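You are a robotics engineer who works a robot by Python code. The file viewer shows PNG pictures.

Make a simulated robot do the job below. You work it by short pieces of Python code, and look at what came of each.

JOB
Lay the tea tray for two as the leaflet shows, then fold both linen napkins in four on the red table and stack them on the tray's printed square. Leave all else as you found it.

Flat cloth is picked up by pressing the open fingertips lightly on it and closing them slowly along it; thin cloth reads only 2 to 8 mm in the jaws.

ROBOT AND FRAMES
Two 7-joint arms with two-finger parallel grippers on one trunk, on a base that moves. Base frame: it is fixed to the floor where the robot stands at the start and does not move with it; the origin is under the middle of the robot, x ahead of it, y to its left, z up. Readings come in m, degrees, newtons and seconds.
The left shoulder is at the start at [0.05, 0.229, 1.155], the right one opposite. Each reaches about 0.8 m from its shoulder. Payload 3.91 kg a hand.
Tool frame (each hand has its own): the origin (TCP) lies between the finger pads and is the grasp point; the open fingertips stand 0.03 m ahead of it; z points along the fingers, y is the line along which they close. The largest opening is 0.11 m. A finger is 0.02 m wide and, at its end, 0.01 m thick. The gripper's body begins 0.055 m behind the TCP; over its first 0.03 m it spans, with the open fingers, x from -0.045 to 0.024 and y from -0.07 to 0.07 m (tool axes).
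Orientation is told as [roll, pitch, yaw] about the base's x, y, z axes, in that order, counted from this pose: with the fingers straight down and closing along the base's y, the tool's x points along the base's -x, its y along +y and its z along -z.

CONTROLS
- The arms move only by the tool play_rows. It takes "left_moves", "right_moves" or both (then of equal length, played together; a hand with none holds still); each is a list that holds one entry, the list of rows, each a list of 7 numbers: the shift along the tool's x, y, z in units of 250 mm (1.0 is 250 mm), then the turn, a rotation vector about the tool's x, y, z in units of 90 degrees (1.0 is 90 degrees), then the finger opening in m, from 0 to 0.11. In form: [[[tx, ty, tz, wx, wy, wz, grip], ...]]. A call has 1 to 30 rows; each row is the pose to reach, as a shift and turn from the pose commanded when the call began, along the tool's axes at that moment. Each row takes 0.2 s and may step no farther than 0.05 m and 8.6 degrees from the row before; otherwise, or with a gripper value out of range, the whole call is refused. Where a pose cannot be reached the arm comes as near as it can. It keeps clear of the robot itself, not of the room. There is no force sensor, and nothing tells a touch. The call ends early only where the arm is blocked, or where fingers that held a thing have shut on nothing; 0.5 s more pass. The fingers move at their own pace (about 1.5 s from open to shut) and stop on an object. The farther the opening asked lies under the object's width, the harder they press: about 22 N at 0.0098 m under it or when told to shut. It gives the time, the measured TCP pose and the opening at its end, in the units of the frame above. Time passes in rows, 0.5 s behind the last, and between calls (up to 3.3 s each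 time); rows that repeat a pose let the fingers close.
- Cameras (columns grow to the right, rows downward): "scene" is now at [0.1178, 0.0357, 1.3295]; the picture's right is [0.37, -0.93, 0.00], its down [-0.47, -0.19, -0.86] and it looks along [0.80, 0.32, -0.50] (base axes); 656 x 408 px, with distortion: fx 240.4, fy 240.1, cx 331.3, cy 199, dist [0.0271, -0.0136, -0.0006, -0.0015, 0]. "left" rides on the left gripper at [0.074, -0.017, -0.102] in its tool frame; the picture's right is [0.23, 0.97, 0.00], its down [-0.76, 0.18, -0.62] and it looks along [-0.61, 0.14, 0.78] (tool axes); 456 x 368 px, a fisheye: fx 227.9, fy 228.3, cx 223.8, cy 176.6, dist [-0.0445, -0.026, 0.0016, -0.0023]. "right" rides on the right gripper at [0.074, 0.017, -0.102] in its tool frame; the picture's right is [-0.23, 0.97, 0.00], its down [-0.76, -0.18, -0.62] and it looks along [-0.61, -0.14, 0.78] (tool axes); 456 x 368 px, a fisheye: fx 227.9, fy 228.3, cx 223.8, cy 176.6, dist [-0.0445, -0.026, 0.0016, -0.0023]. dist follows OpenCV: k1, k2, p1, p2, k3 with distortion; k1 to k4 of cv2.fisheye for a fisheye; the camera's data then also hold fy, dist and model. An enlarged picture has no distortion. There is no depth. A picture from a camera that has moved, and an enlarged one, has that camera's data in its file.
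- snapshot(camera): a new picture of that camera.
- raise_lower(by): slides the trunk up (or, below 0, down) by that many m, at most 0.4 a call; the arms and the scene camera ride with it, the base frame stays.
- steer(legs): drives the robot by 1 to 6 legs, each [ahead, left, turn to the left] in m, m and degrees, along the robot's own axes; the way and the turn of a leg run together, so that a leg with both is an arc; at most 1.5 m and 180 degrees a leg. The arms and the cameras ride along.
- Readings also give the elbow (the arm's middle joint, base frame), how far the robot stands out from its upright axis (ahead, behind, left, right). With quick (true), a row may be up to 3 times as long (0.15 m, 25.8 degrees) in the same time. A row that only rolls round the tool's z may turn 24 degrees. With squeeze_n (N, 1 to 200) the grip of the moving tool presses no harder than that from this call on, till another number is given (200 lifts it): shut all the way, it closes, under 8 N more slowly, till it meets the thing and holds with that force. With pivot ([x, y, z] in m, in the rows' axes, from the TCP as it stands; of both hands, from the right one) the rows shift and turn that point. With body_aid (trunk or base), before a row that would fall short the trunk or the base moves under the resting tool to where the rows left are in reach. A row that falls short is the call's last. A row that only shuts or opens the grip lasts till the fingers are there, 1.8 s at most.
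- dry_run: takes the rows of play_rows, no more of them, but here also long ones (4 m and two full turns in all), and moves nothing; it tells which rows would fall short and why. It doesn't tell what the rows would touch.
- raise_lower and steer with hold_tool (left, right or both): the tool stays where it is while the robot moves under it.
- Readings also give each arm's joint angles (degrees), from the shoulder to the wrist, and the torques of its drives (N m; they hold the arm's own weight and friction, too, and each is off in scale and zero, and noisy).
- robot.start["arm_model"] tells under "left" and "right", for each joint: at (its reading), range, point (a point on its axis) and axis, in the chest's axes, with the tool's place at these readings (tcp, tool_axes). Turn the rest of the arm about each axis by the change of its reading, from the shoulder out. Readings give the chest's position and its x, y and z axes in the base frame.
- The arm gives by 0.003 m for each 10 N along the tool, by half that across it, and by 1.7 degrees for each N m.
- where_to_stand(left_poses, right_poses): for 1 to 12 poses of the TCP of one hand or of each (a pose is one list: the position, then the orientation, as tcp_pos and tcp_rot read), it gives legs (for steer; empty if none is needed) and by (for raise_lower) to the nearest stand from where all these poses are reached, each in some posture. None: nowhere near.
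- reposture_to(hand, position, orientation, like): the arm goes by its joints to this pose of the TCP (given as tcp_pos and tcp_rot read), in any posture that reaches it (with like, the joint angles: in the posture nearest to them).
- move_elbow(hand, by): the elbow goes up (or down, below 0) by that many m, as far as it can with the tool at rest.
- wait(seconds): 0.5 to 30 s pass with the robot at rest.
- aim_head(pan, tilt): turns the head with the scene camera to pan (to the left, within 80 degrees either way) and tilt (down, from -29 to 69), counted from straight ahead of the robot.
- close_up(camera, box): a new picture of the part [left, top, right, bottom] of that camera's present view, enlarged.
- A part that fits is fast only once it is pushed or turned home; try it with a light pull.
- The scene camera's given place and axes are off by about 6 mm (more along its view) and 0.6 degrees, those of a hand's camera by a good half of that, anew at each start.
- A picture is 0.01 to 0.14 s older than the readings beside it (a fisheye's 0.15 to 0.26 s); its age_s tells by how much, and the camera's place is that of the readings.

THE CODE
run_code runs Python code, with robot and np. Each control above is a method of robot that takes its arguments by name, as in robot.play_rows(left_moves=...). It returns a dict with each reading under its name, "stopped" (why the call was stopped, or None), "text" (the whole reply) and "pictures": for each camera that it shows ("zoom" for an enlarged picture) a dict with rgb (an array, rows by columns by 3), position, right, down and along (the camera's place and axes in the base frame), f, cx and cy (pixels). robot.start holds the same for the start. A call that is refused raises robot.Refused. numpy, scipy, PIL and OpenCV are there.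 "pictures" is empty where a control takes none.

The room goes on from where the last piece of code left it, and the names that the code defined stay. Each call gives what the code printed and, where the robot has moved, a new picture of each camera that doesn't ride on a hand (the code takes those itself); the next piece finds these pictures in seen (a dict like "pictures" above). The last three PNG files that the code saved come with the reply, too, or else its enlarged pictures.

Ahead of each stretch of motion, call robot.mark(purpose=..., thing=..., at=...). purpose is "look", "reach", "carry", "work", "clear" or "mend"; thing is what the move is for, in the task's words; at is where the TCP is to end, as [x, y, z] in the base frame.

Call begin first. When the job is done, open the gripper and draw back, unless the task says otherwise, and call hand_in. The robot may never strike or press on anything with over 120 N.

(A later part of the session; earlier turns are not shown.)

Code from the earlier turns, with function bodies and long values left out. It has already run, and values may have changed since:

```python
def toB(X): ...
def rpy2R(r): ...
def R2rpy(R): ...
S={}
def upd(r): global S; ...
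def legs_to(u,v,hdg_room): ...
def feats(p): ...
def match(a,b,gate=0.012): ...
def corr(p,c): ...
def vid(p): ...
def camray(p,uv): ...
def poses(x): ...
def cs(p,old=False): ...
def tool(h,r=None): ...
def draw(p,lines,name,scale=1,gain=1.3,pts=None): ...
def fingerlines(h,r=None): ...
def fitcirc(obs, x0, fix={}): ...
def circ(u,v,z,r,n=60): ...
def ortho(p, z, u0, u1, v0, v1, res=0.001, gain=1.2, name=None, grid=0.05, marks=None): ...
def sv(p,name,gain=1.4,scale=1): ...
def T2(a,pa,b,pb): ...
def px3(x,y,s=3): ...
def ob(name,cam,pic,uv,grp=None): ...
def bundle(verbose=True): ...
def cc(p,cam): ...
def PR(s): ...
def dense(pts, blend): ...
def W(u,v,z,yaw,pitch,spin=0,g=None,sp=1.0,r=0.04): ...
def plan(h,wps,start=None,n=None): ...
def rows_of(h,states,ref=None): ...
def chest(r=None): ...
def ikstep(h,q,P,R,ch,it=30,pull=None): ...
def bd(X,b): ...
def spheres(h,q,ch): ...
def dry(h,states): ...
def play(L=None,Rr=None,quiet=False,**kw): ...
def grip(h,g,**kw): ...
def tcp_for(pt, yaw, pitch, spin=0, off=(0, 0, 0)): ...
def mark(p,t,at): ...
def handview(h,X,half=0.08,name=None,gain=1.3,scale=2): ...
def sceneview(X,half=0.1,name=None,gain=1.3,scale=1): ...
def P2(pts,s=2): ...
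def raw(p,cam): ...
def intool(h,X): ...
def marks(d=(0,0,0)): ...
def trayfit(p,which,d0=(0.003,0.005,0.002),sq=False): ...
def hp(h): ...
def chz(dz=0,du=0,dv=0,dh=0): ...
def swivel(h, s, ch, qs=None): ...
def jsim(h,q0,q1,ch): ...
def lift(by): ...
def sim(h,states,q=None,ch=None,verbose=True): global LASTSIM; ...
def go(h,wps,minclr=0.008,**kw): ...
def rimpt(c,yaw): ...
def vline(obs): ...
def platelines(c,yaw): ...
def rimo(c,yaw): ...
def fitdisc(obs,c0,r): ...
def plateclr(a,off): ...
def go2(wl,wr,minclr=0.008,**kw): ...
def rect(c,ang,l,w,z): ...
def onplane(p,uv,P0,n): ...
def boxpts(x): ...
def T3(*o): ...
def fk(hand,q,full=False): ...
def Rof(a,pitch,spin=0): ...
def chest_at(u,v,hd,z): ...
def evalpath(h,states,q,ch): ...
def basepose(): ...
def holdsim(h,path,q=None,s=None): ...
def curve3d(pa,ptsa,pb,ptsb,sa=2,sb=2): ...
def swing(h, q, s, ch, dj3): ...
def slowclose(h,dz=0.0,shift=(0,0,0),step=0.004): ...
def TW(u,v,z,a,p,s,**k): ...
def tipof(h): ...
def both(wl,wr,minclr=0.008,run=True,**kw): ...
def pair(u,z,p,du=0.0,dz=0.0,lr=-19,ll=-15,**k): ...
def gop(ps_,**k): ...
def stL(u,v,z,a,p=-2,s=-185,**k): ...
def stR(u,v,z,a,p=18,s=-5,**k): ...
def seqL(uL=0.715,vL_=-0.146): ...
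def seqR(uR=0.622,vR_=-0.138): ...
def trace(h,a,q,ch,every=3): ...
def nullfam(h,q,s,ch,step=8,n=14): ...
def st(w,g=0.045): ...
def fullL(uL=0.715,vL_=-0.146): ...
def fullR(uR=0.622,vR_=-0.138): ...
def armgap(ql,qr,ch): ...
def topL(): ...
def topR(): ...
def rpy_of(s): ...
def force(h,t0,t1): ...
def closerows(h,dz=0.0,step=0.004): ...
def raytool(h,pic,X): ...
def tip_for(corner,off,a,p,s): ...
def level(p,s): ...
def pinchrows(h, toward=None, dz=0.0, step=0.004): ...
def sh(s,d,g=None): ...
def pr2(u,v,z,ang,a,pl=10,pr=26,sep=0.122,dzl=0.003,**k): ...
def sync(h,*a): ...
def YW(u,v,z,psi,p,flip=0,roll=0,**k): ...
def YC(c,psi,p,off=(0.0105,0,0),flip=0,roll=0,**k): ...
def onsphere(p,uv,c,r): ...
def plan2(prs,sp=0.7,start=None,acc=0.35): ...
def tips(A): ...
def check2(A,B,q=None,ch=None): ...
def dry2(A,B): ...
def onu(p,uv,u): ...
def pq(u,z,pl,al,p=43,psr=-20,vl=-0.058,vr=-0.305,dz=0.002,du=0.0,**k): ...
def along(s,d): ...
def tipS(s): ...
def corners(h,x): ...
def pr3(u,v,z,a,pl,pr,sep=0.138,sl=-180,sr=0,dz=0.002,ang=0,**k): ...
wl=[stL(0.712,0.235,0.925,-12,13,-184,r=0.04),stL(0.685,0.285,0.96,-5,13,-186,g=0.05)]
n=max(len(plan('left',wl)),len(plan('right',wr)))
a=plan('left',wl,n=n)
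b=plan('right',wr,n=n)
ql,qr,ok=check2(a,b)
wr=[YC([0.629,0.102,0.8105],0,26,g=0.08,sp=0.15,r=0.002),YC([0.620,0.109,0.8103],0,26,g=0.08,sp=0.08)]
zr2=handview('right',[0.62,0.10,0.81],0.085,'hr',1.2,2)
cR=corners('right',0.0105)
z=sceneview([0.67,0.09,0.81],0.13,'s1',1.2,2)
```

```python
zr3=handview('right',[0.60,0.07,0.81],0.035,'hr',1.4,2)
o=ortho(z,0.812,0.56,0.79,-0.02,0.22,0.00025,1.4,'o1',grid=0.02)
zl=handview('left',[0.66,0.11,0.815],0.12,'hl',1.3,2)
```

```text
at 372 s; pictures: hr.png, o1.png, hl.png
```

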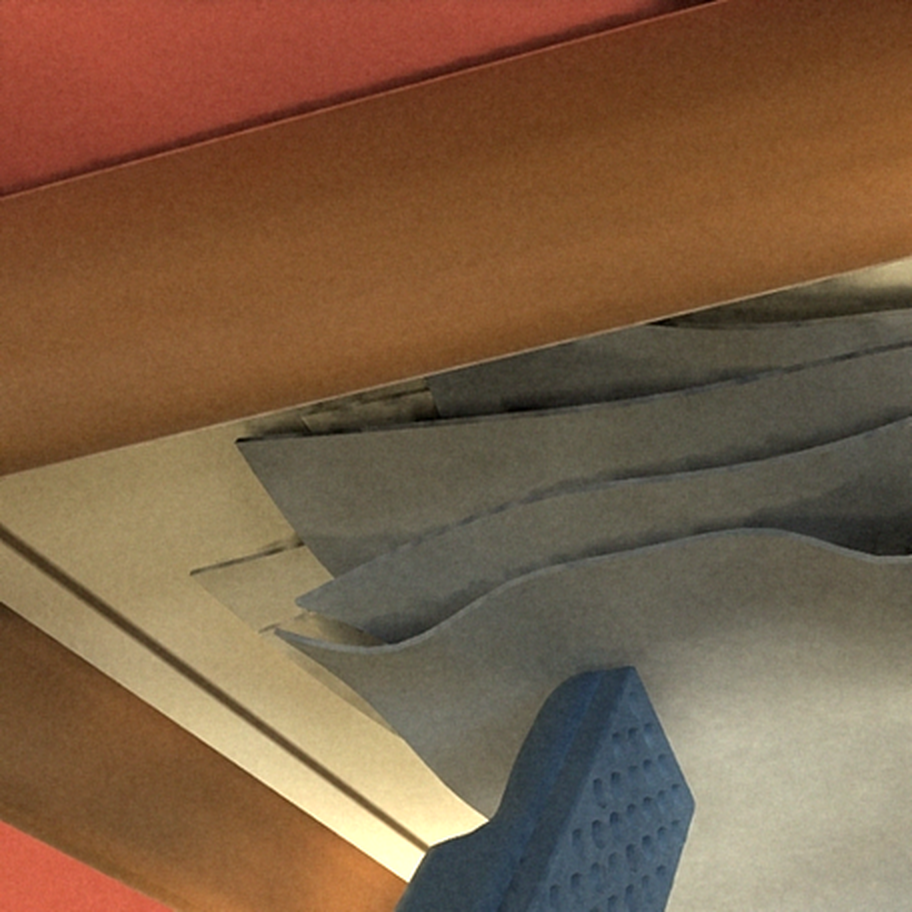

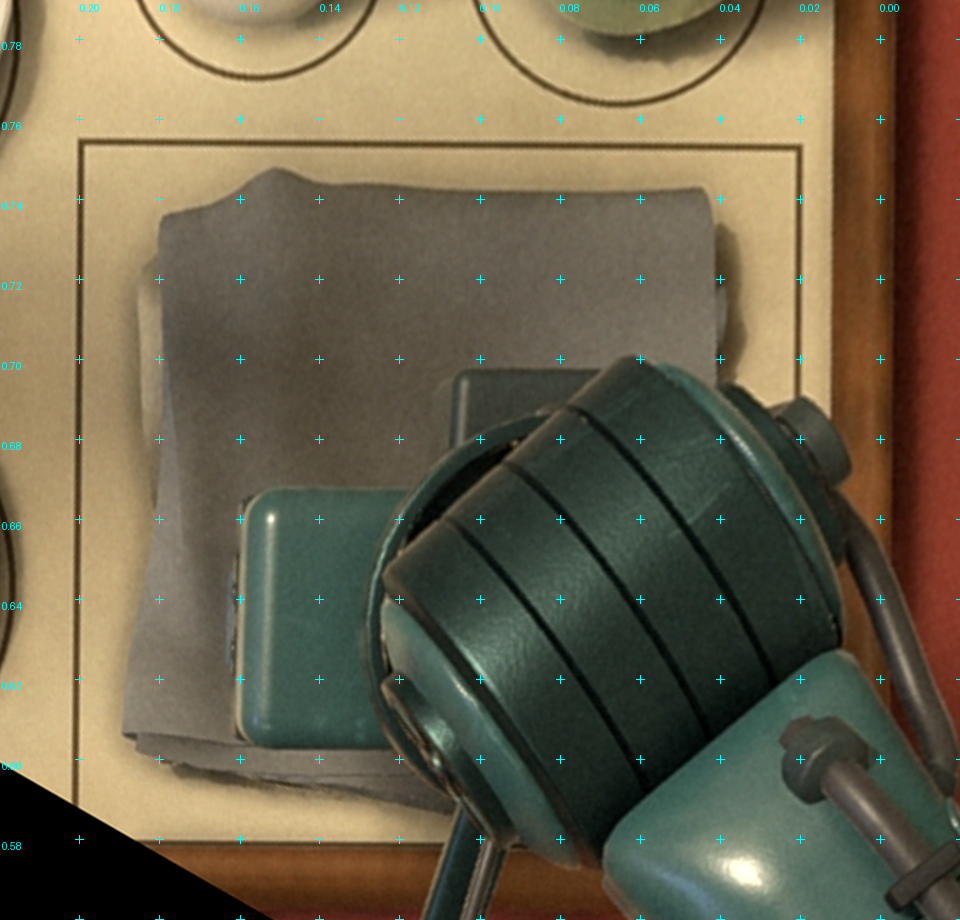

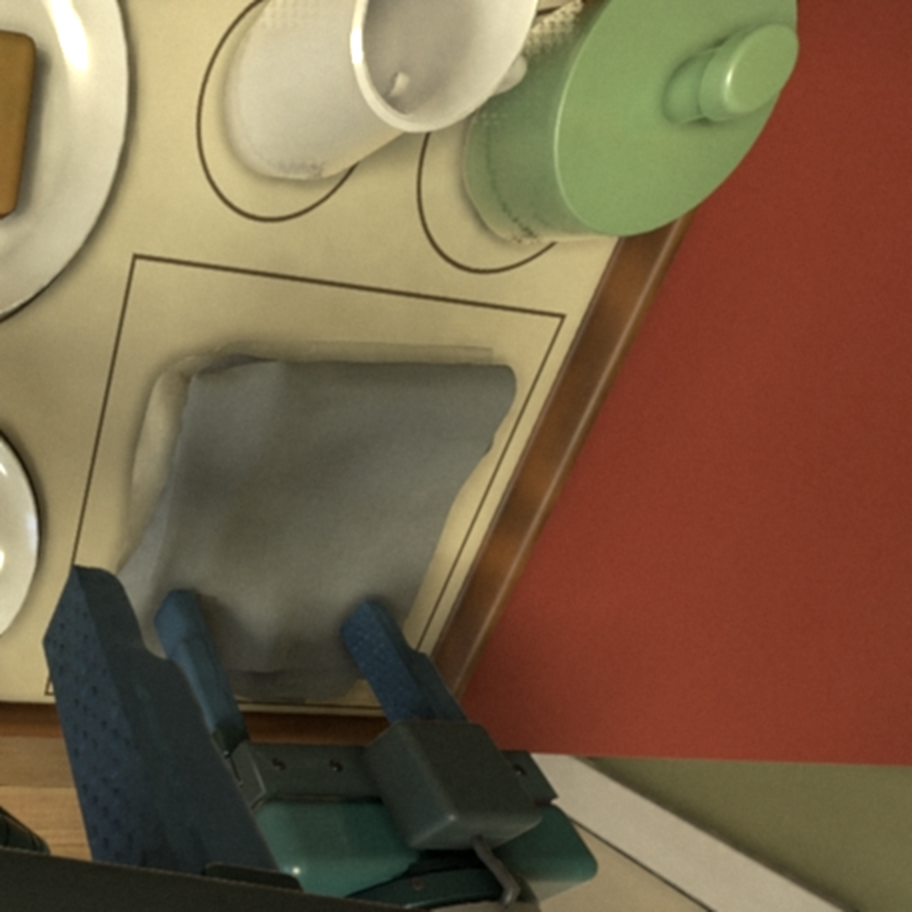

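```python
wr=[YC([0.6285,0.1105,0.8098],0,26,g=0.08,sp=0.06)]
mark('work','grey linen napkin',wr[-1]['s'])
r=go('right',wr,minclr=0.0)
zr3=handview('right',[0.61,0.09,0.81],0.055,'hr',1.3,2)
z=sceneview([0.67,0.09,0.81],0.13);o=ortho(z,0.812,0.56,0.79,-0.02,0.22,0.00025,1.4,'o1',grid=0.02)
zl=handview('left',[0.66,0.11,0.815],0.12,'hl',1.3,2)
```

```text
right n 3 err 0.0000 margin 29 q [ 31.   6. -69.  87.  15. -72.  40.] elbow [ 0.297 -0.065  1.015] {}
right tcp [0.6244 0.1115 0.8415] err [-0.0004  0.001   0.0001] 0.3 w 0.078 elb [ 0.297 -0.064  1.015] [30.9, 6.1, -69.0, 86.6, 14.3, -72.3, 40.1]
at 374 s; pictures: scene, hr.png, o1.png, hl.png
```

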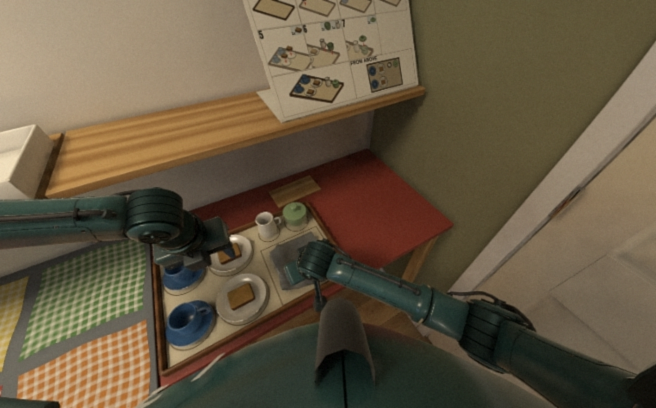

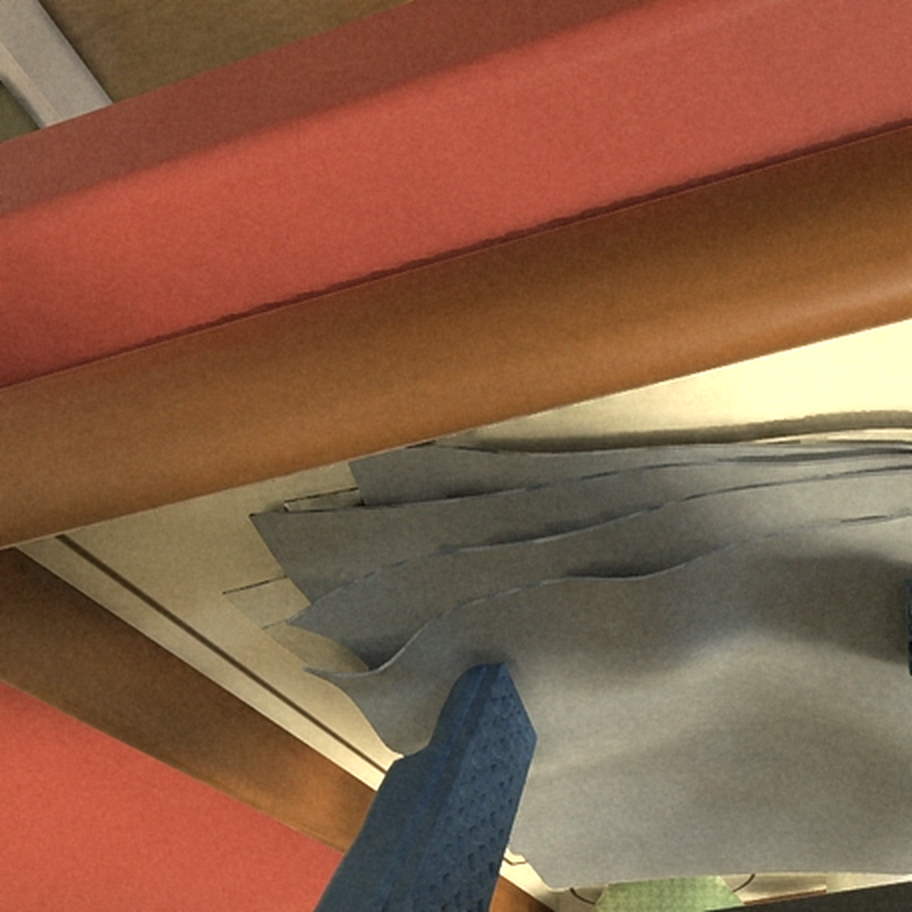

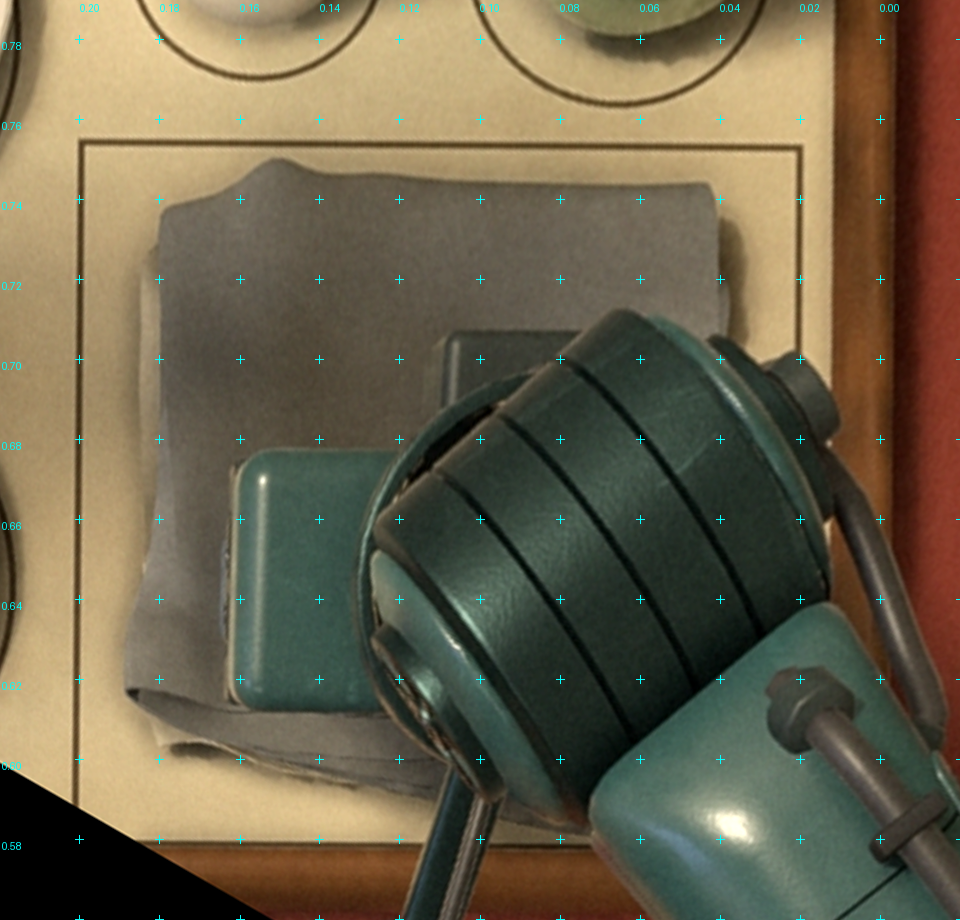

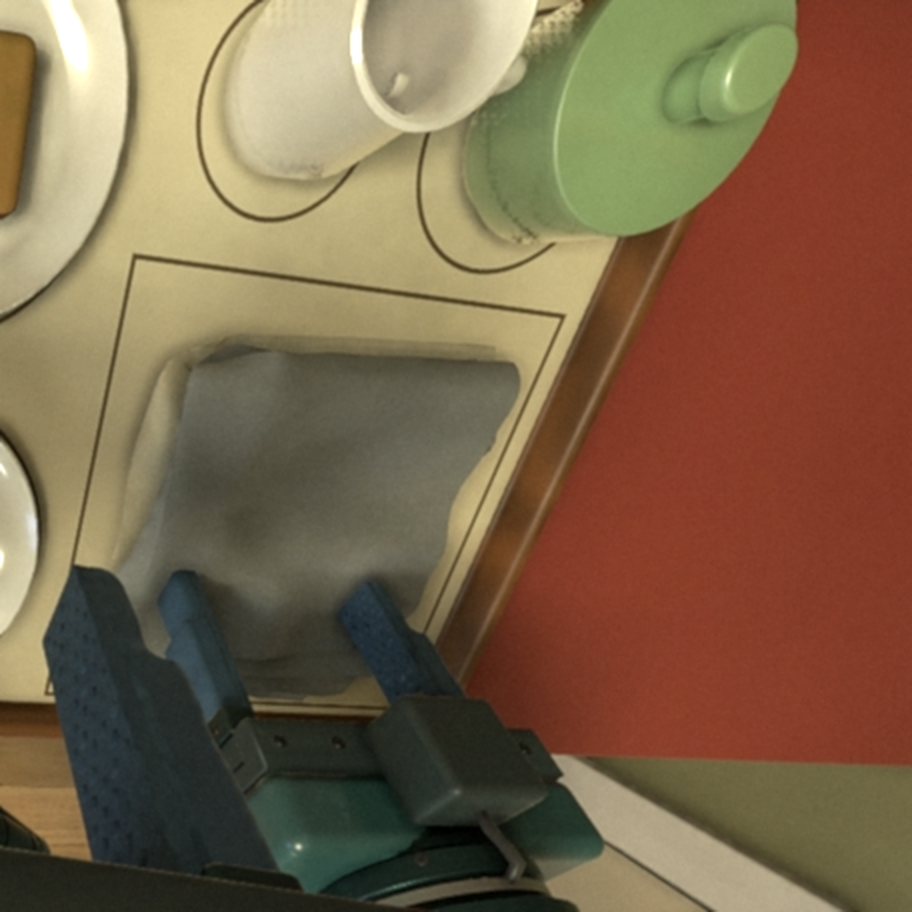

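```python
wr=[YC([0.6245,0.112,0.8105],0,26,g=0.08,sp=0.08,r=0.002),YC([0.622,0.112,0.835],0,26,g=0.08,sp=0.4,r=0.015),YC([0.59,0.06,0.895],0,28,g=0.08,r=0.04),YC([0.54,-0.07,0.93],-5,30,g=0.08)]
b=plan('right',wr);sim('right',b);print(evalpath('right',b,S['right_joint angles'],chest())[:5],b[:4,:3].round(4));assert dry('right',b) is not False
mark('clear','grey linen napkin',b[-1])
r=play(Rr=b)
z=sceneview([0.67,0.10,0.81],0.12,'s1',1.2,2);o=ortho(z,0.810,0.56,0.79,-0.02,0.22,0.00025,1.3,'o1',grid=0.02)
zl=handview('left',[0.66,0.11,0.815],0.12,'hl',1.3,2)
```

```text
right n 10 err 0.0000 margin 22 q [ 29.  41. -51. 122.  32. -79.  36.] elbow [ 0.179 -0.2    1.07 ] {}
(np.float64(0.0), 22, 4, np.float64(0.119), np.float64(0.247)) [[0.6216 0.1117 0.8421]
 [0.62   0.112  0.8502]
 [0.6169 0.1094 0.8669]
 [0.6077 0.0953 0.8857]]
every row is in reach
right tcp [ 0.5337 -0.0686  0.9606] err [-0.0004  0.0008 -0.0006] 0.3 w 0.081 elb [ 0.179 -0.203  1.072] [29.8, 41.3, -52.3, 122.0, 31.9, -78.4, 36.1]
at 376 s; pictures: scene, s1.png, o1.png, hl.png
```

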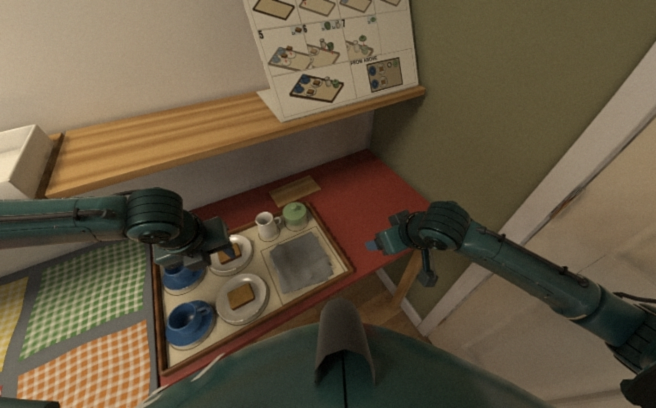

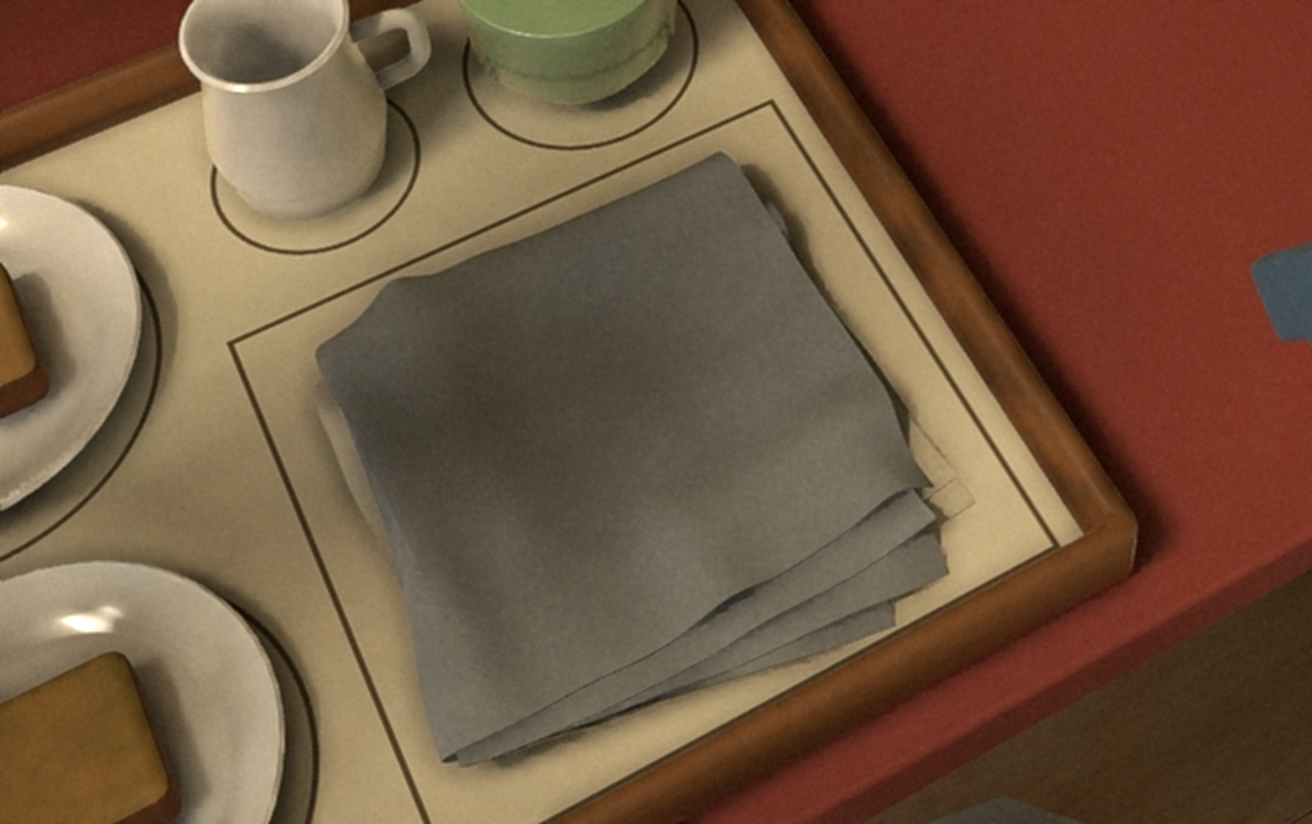

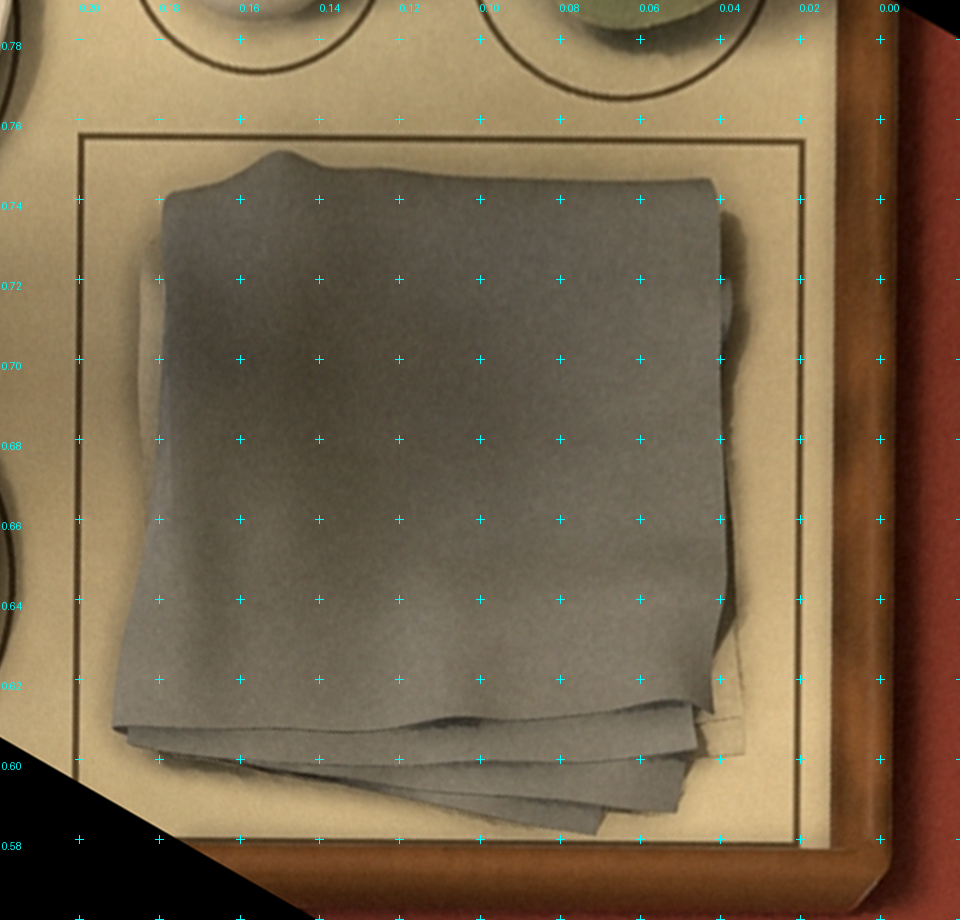

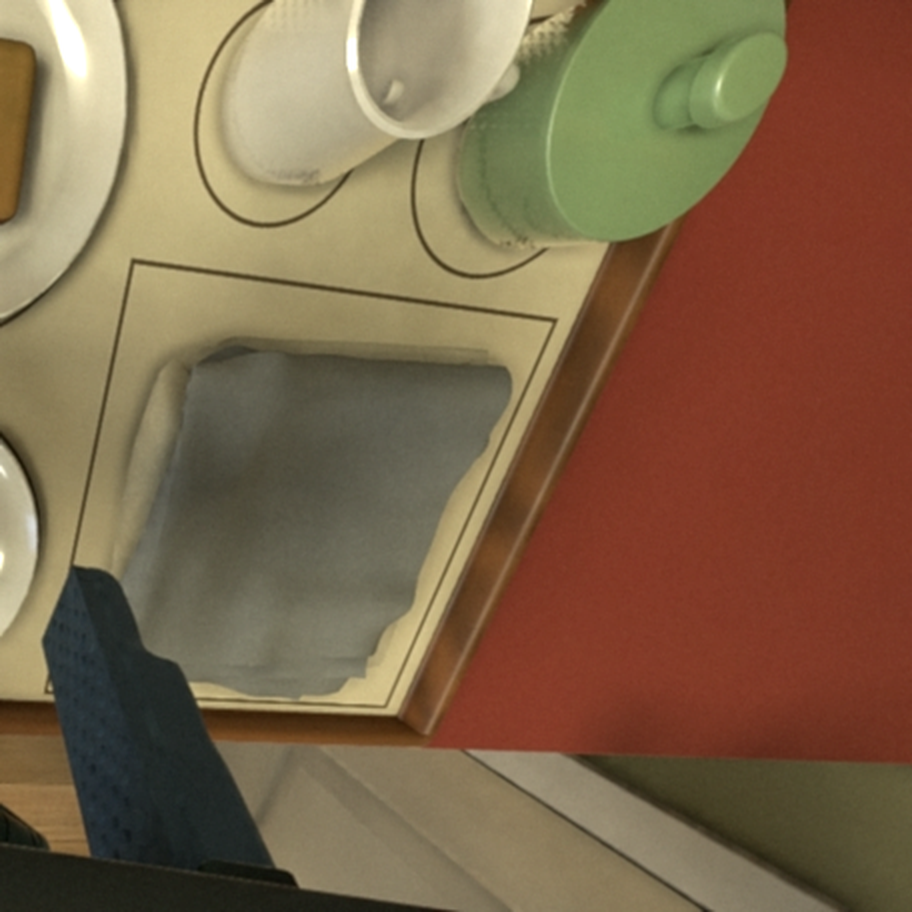

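```python
bp=basepose();tl=tipof('left')
mark('clear','tea tray',[tl[0]-0.17,tl[1],tl[2]+0.03])
r=upd(robot.steer(legs=legs_to(bp[0]-0.17,bp[1],bp[2])));sync('left');sync('right')
print(basepose(),tipof('left'),tipof('right'),S['left_gripper_width'],S['right_gripper_width'],r['stopped'])
z=sceneview([0.72,0.2,0.82],0.2,'s1',1.3,2)
z2=sceneview([0.88,-0.16,1.27],0.2,'s2',1.2,2)
zl=handview('left',[0.72,0.25,0.82],0.3,'hl',1.2,2)
```

```text
[  0.061    0.255  -30.0821   1.2772] [0.5169 0.2814 0.9603] [ 0.3779 -0.0725  0.9347] 0.0512 0.081 None
at 378 s; pictures: scene, s1.png, s2.png, hl.png
```

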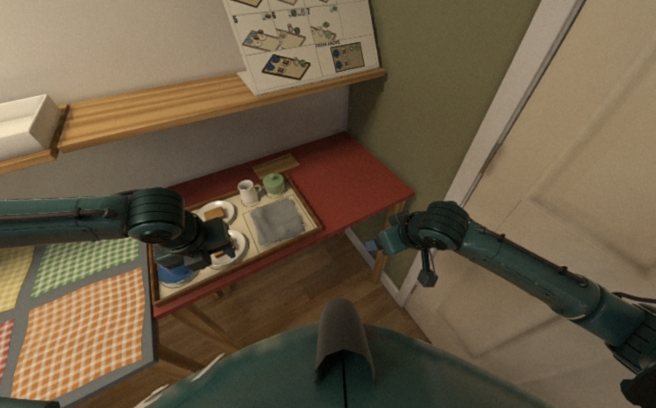

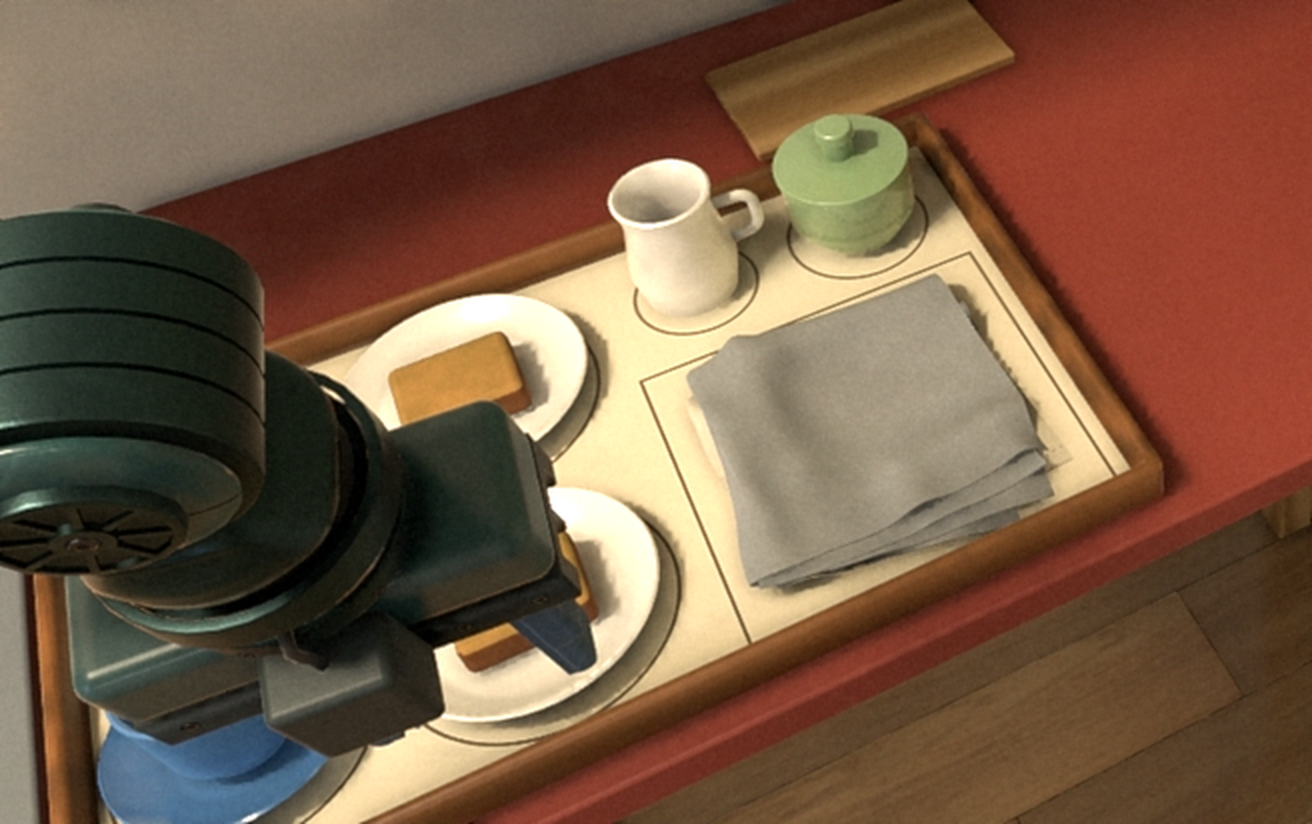

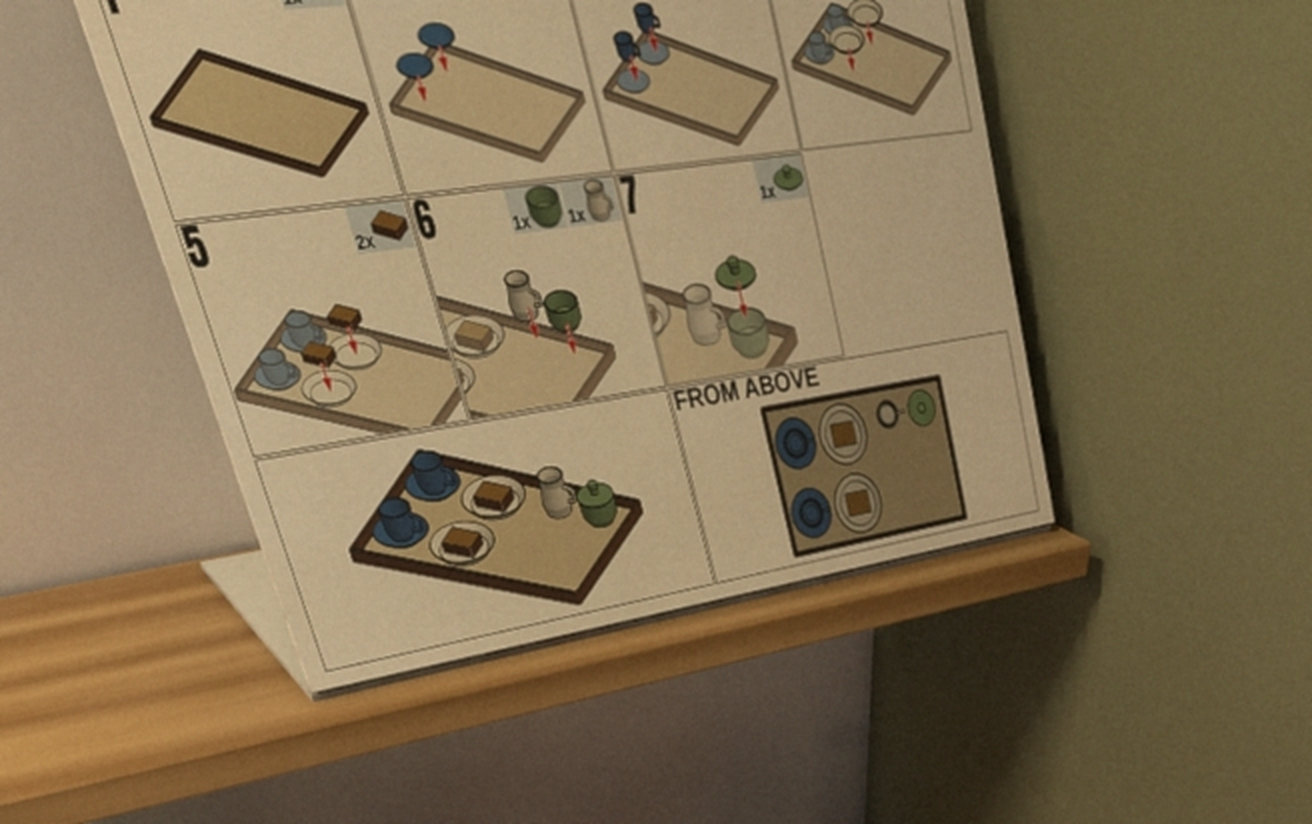

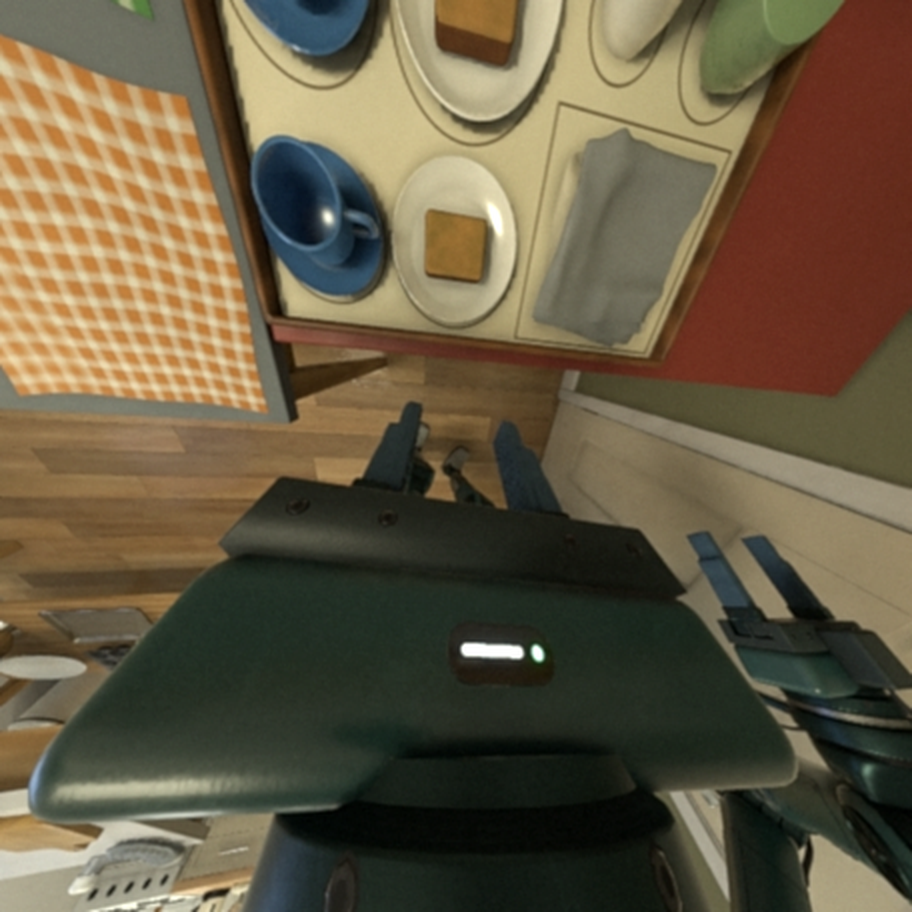

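Request:
hand_in()

```text
Handed in.
```

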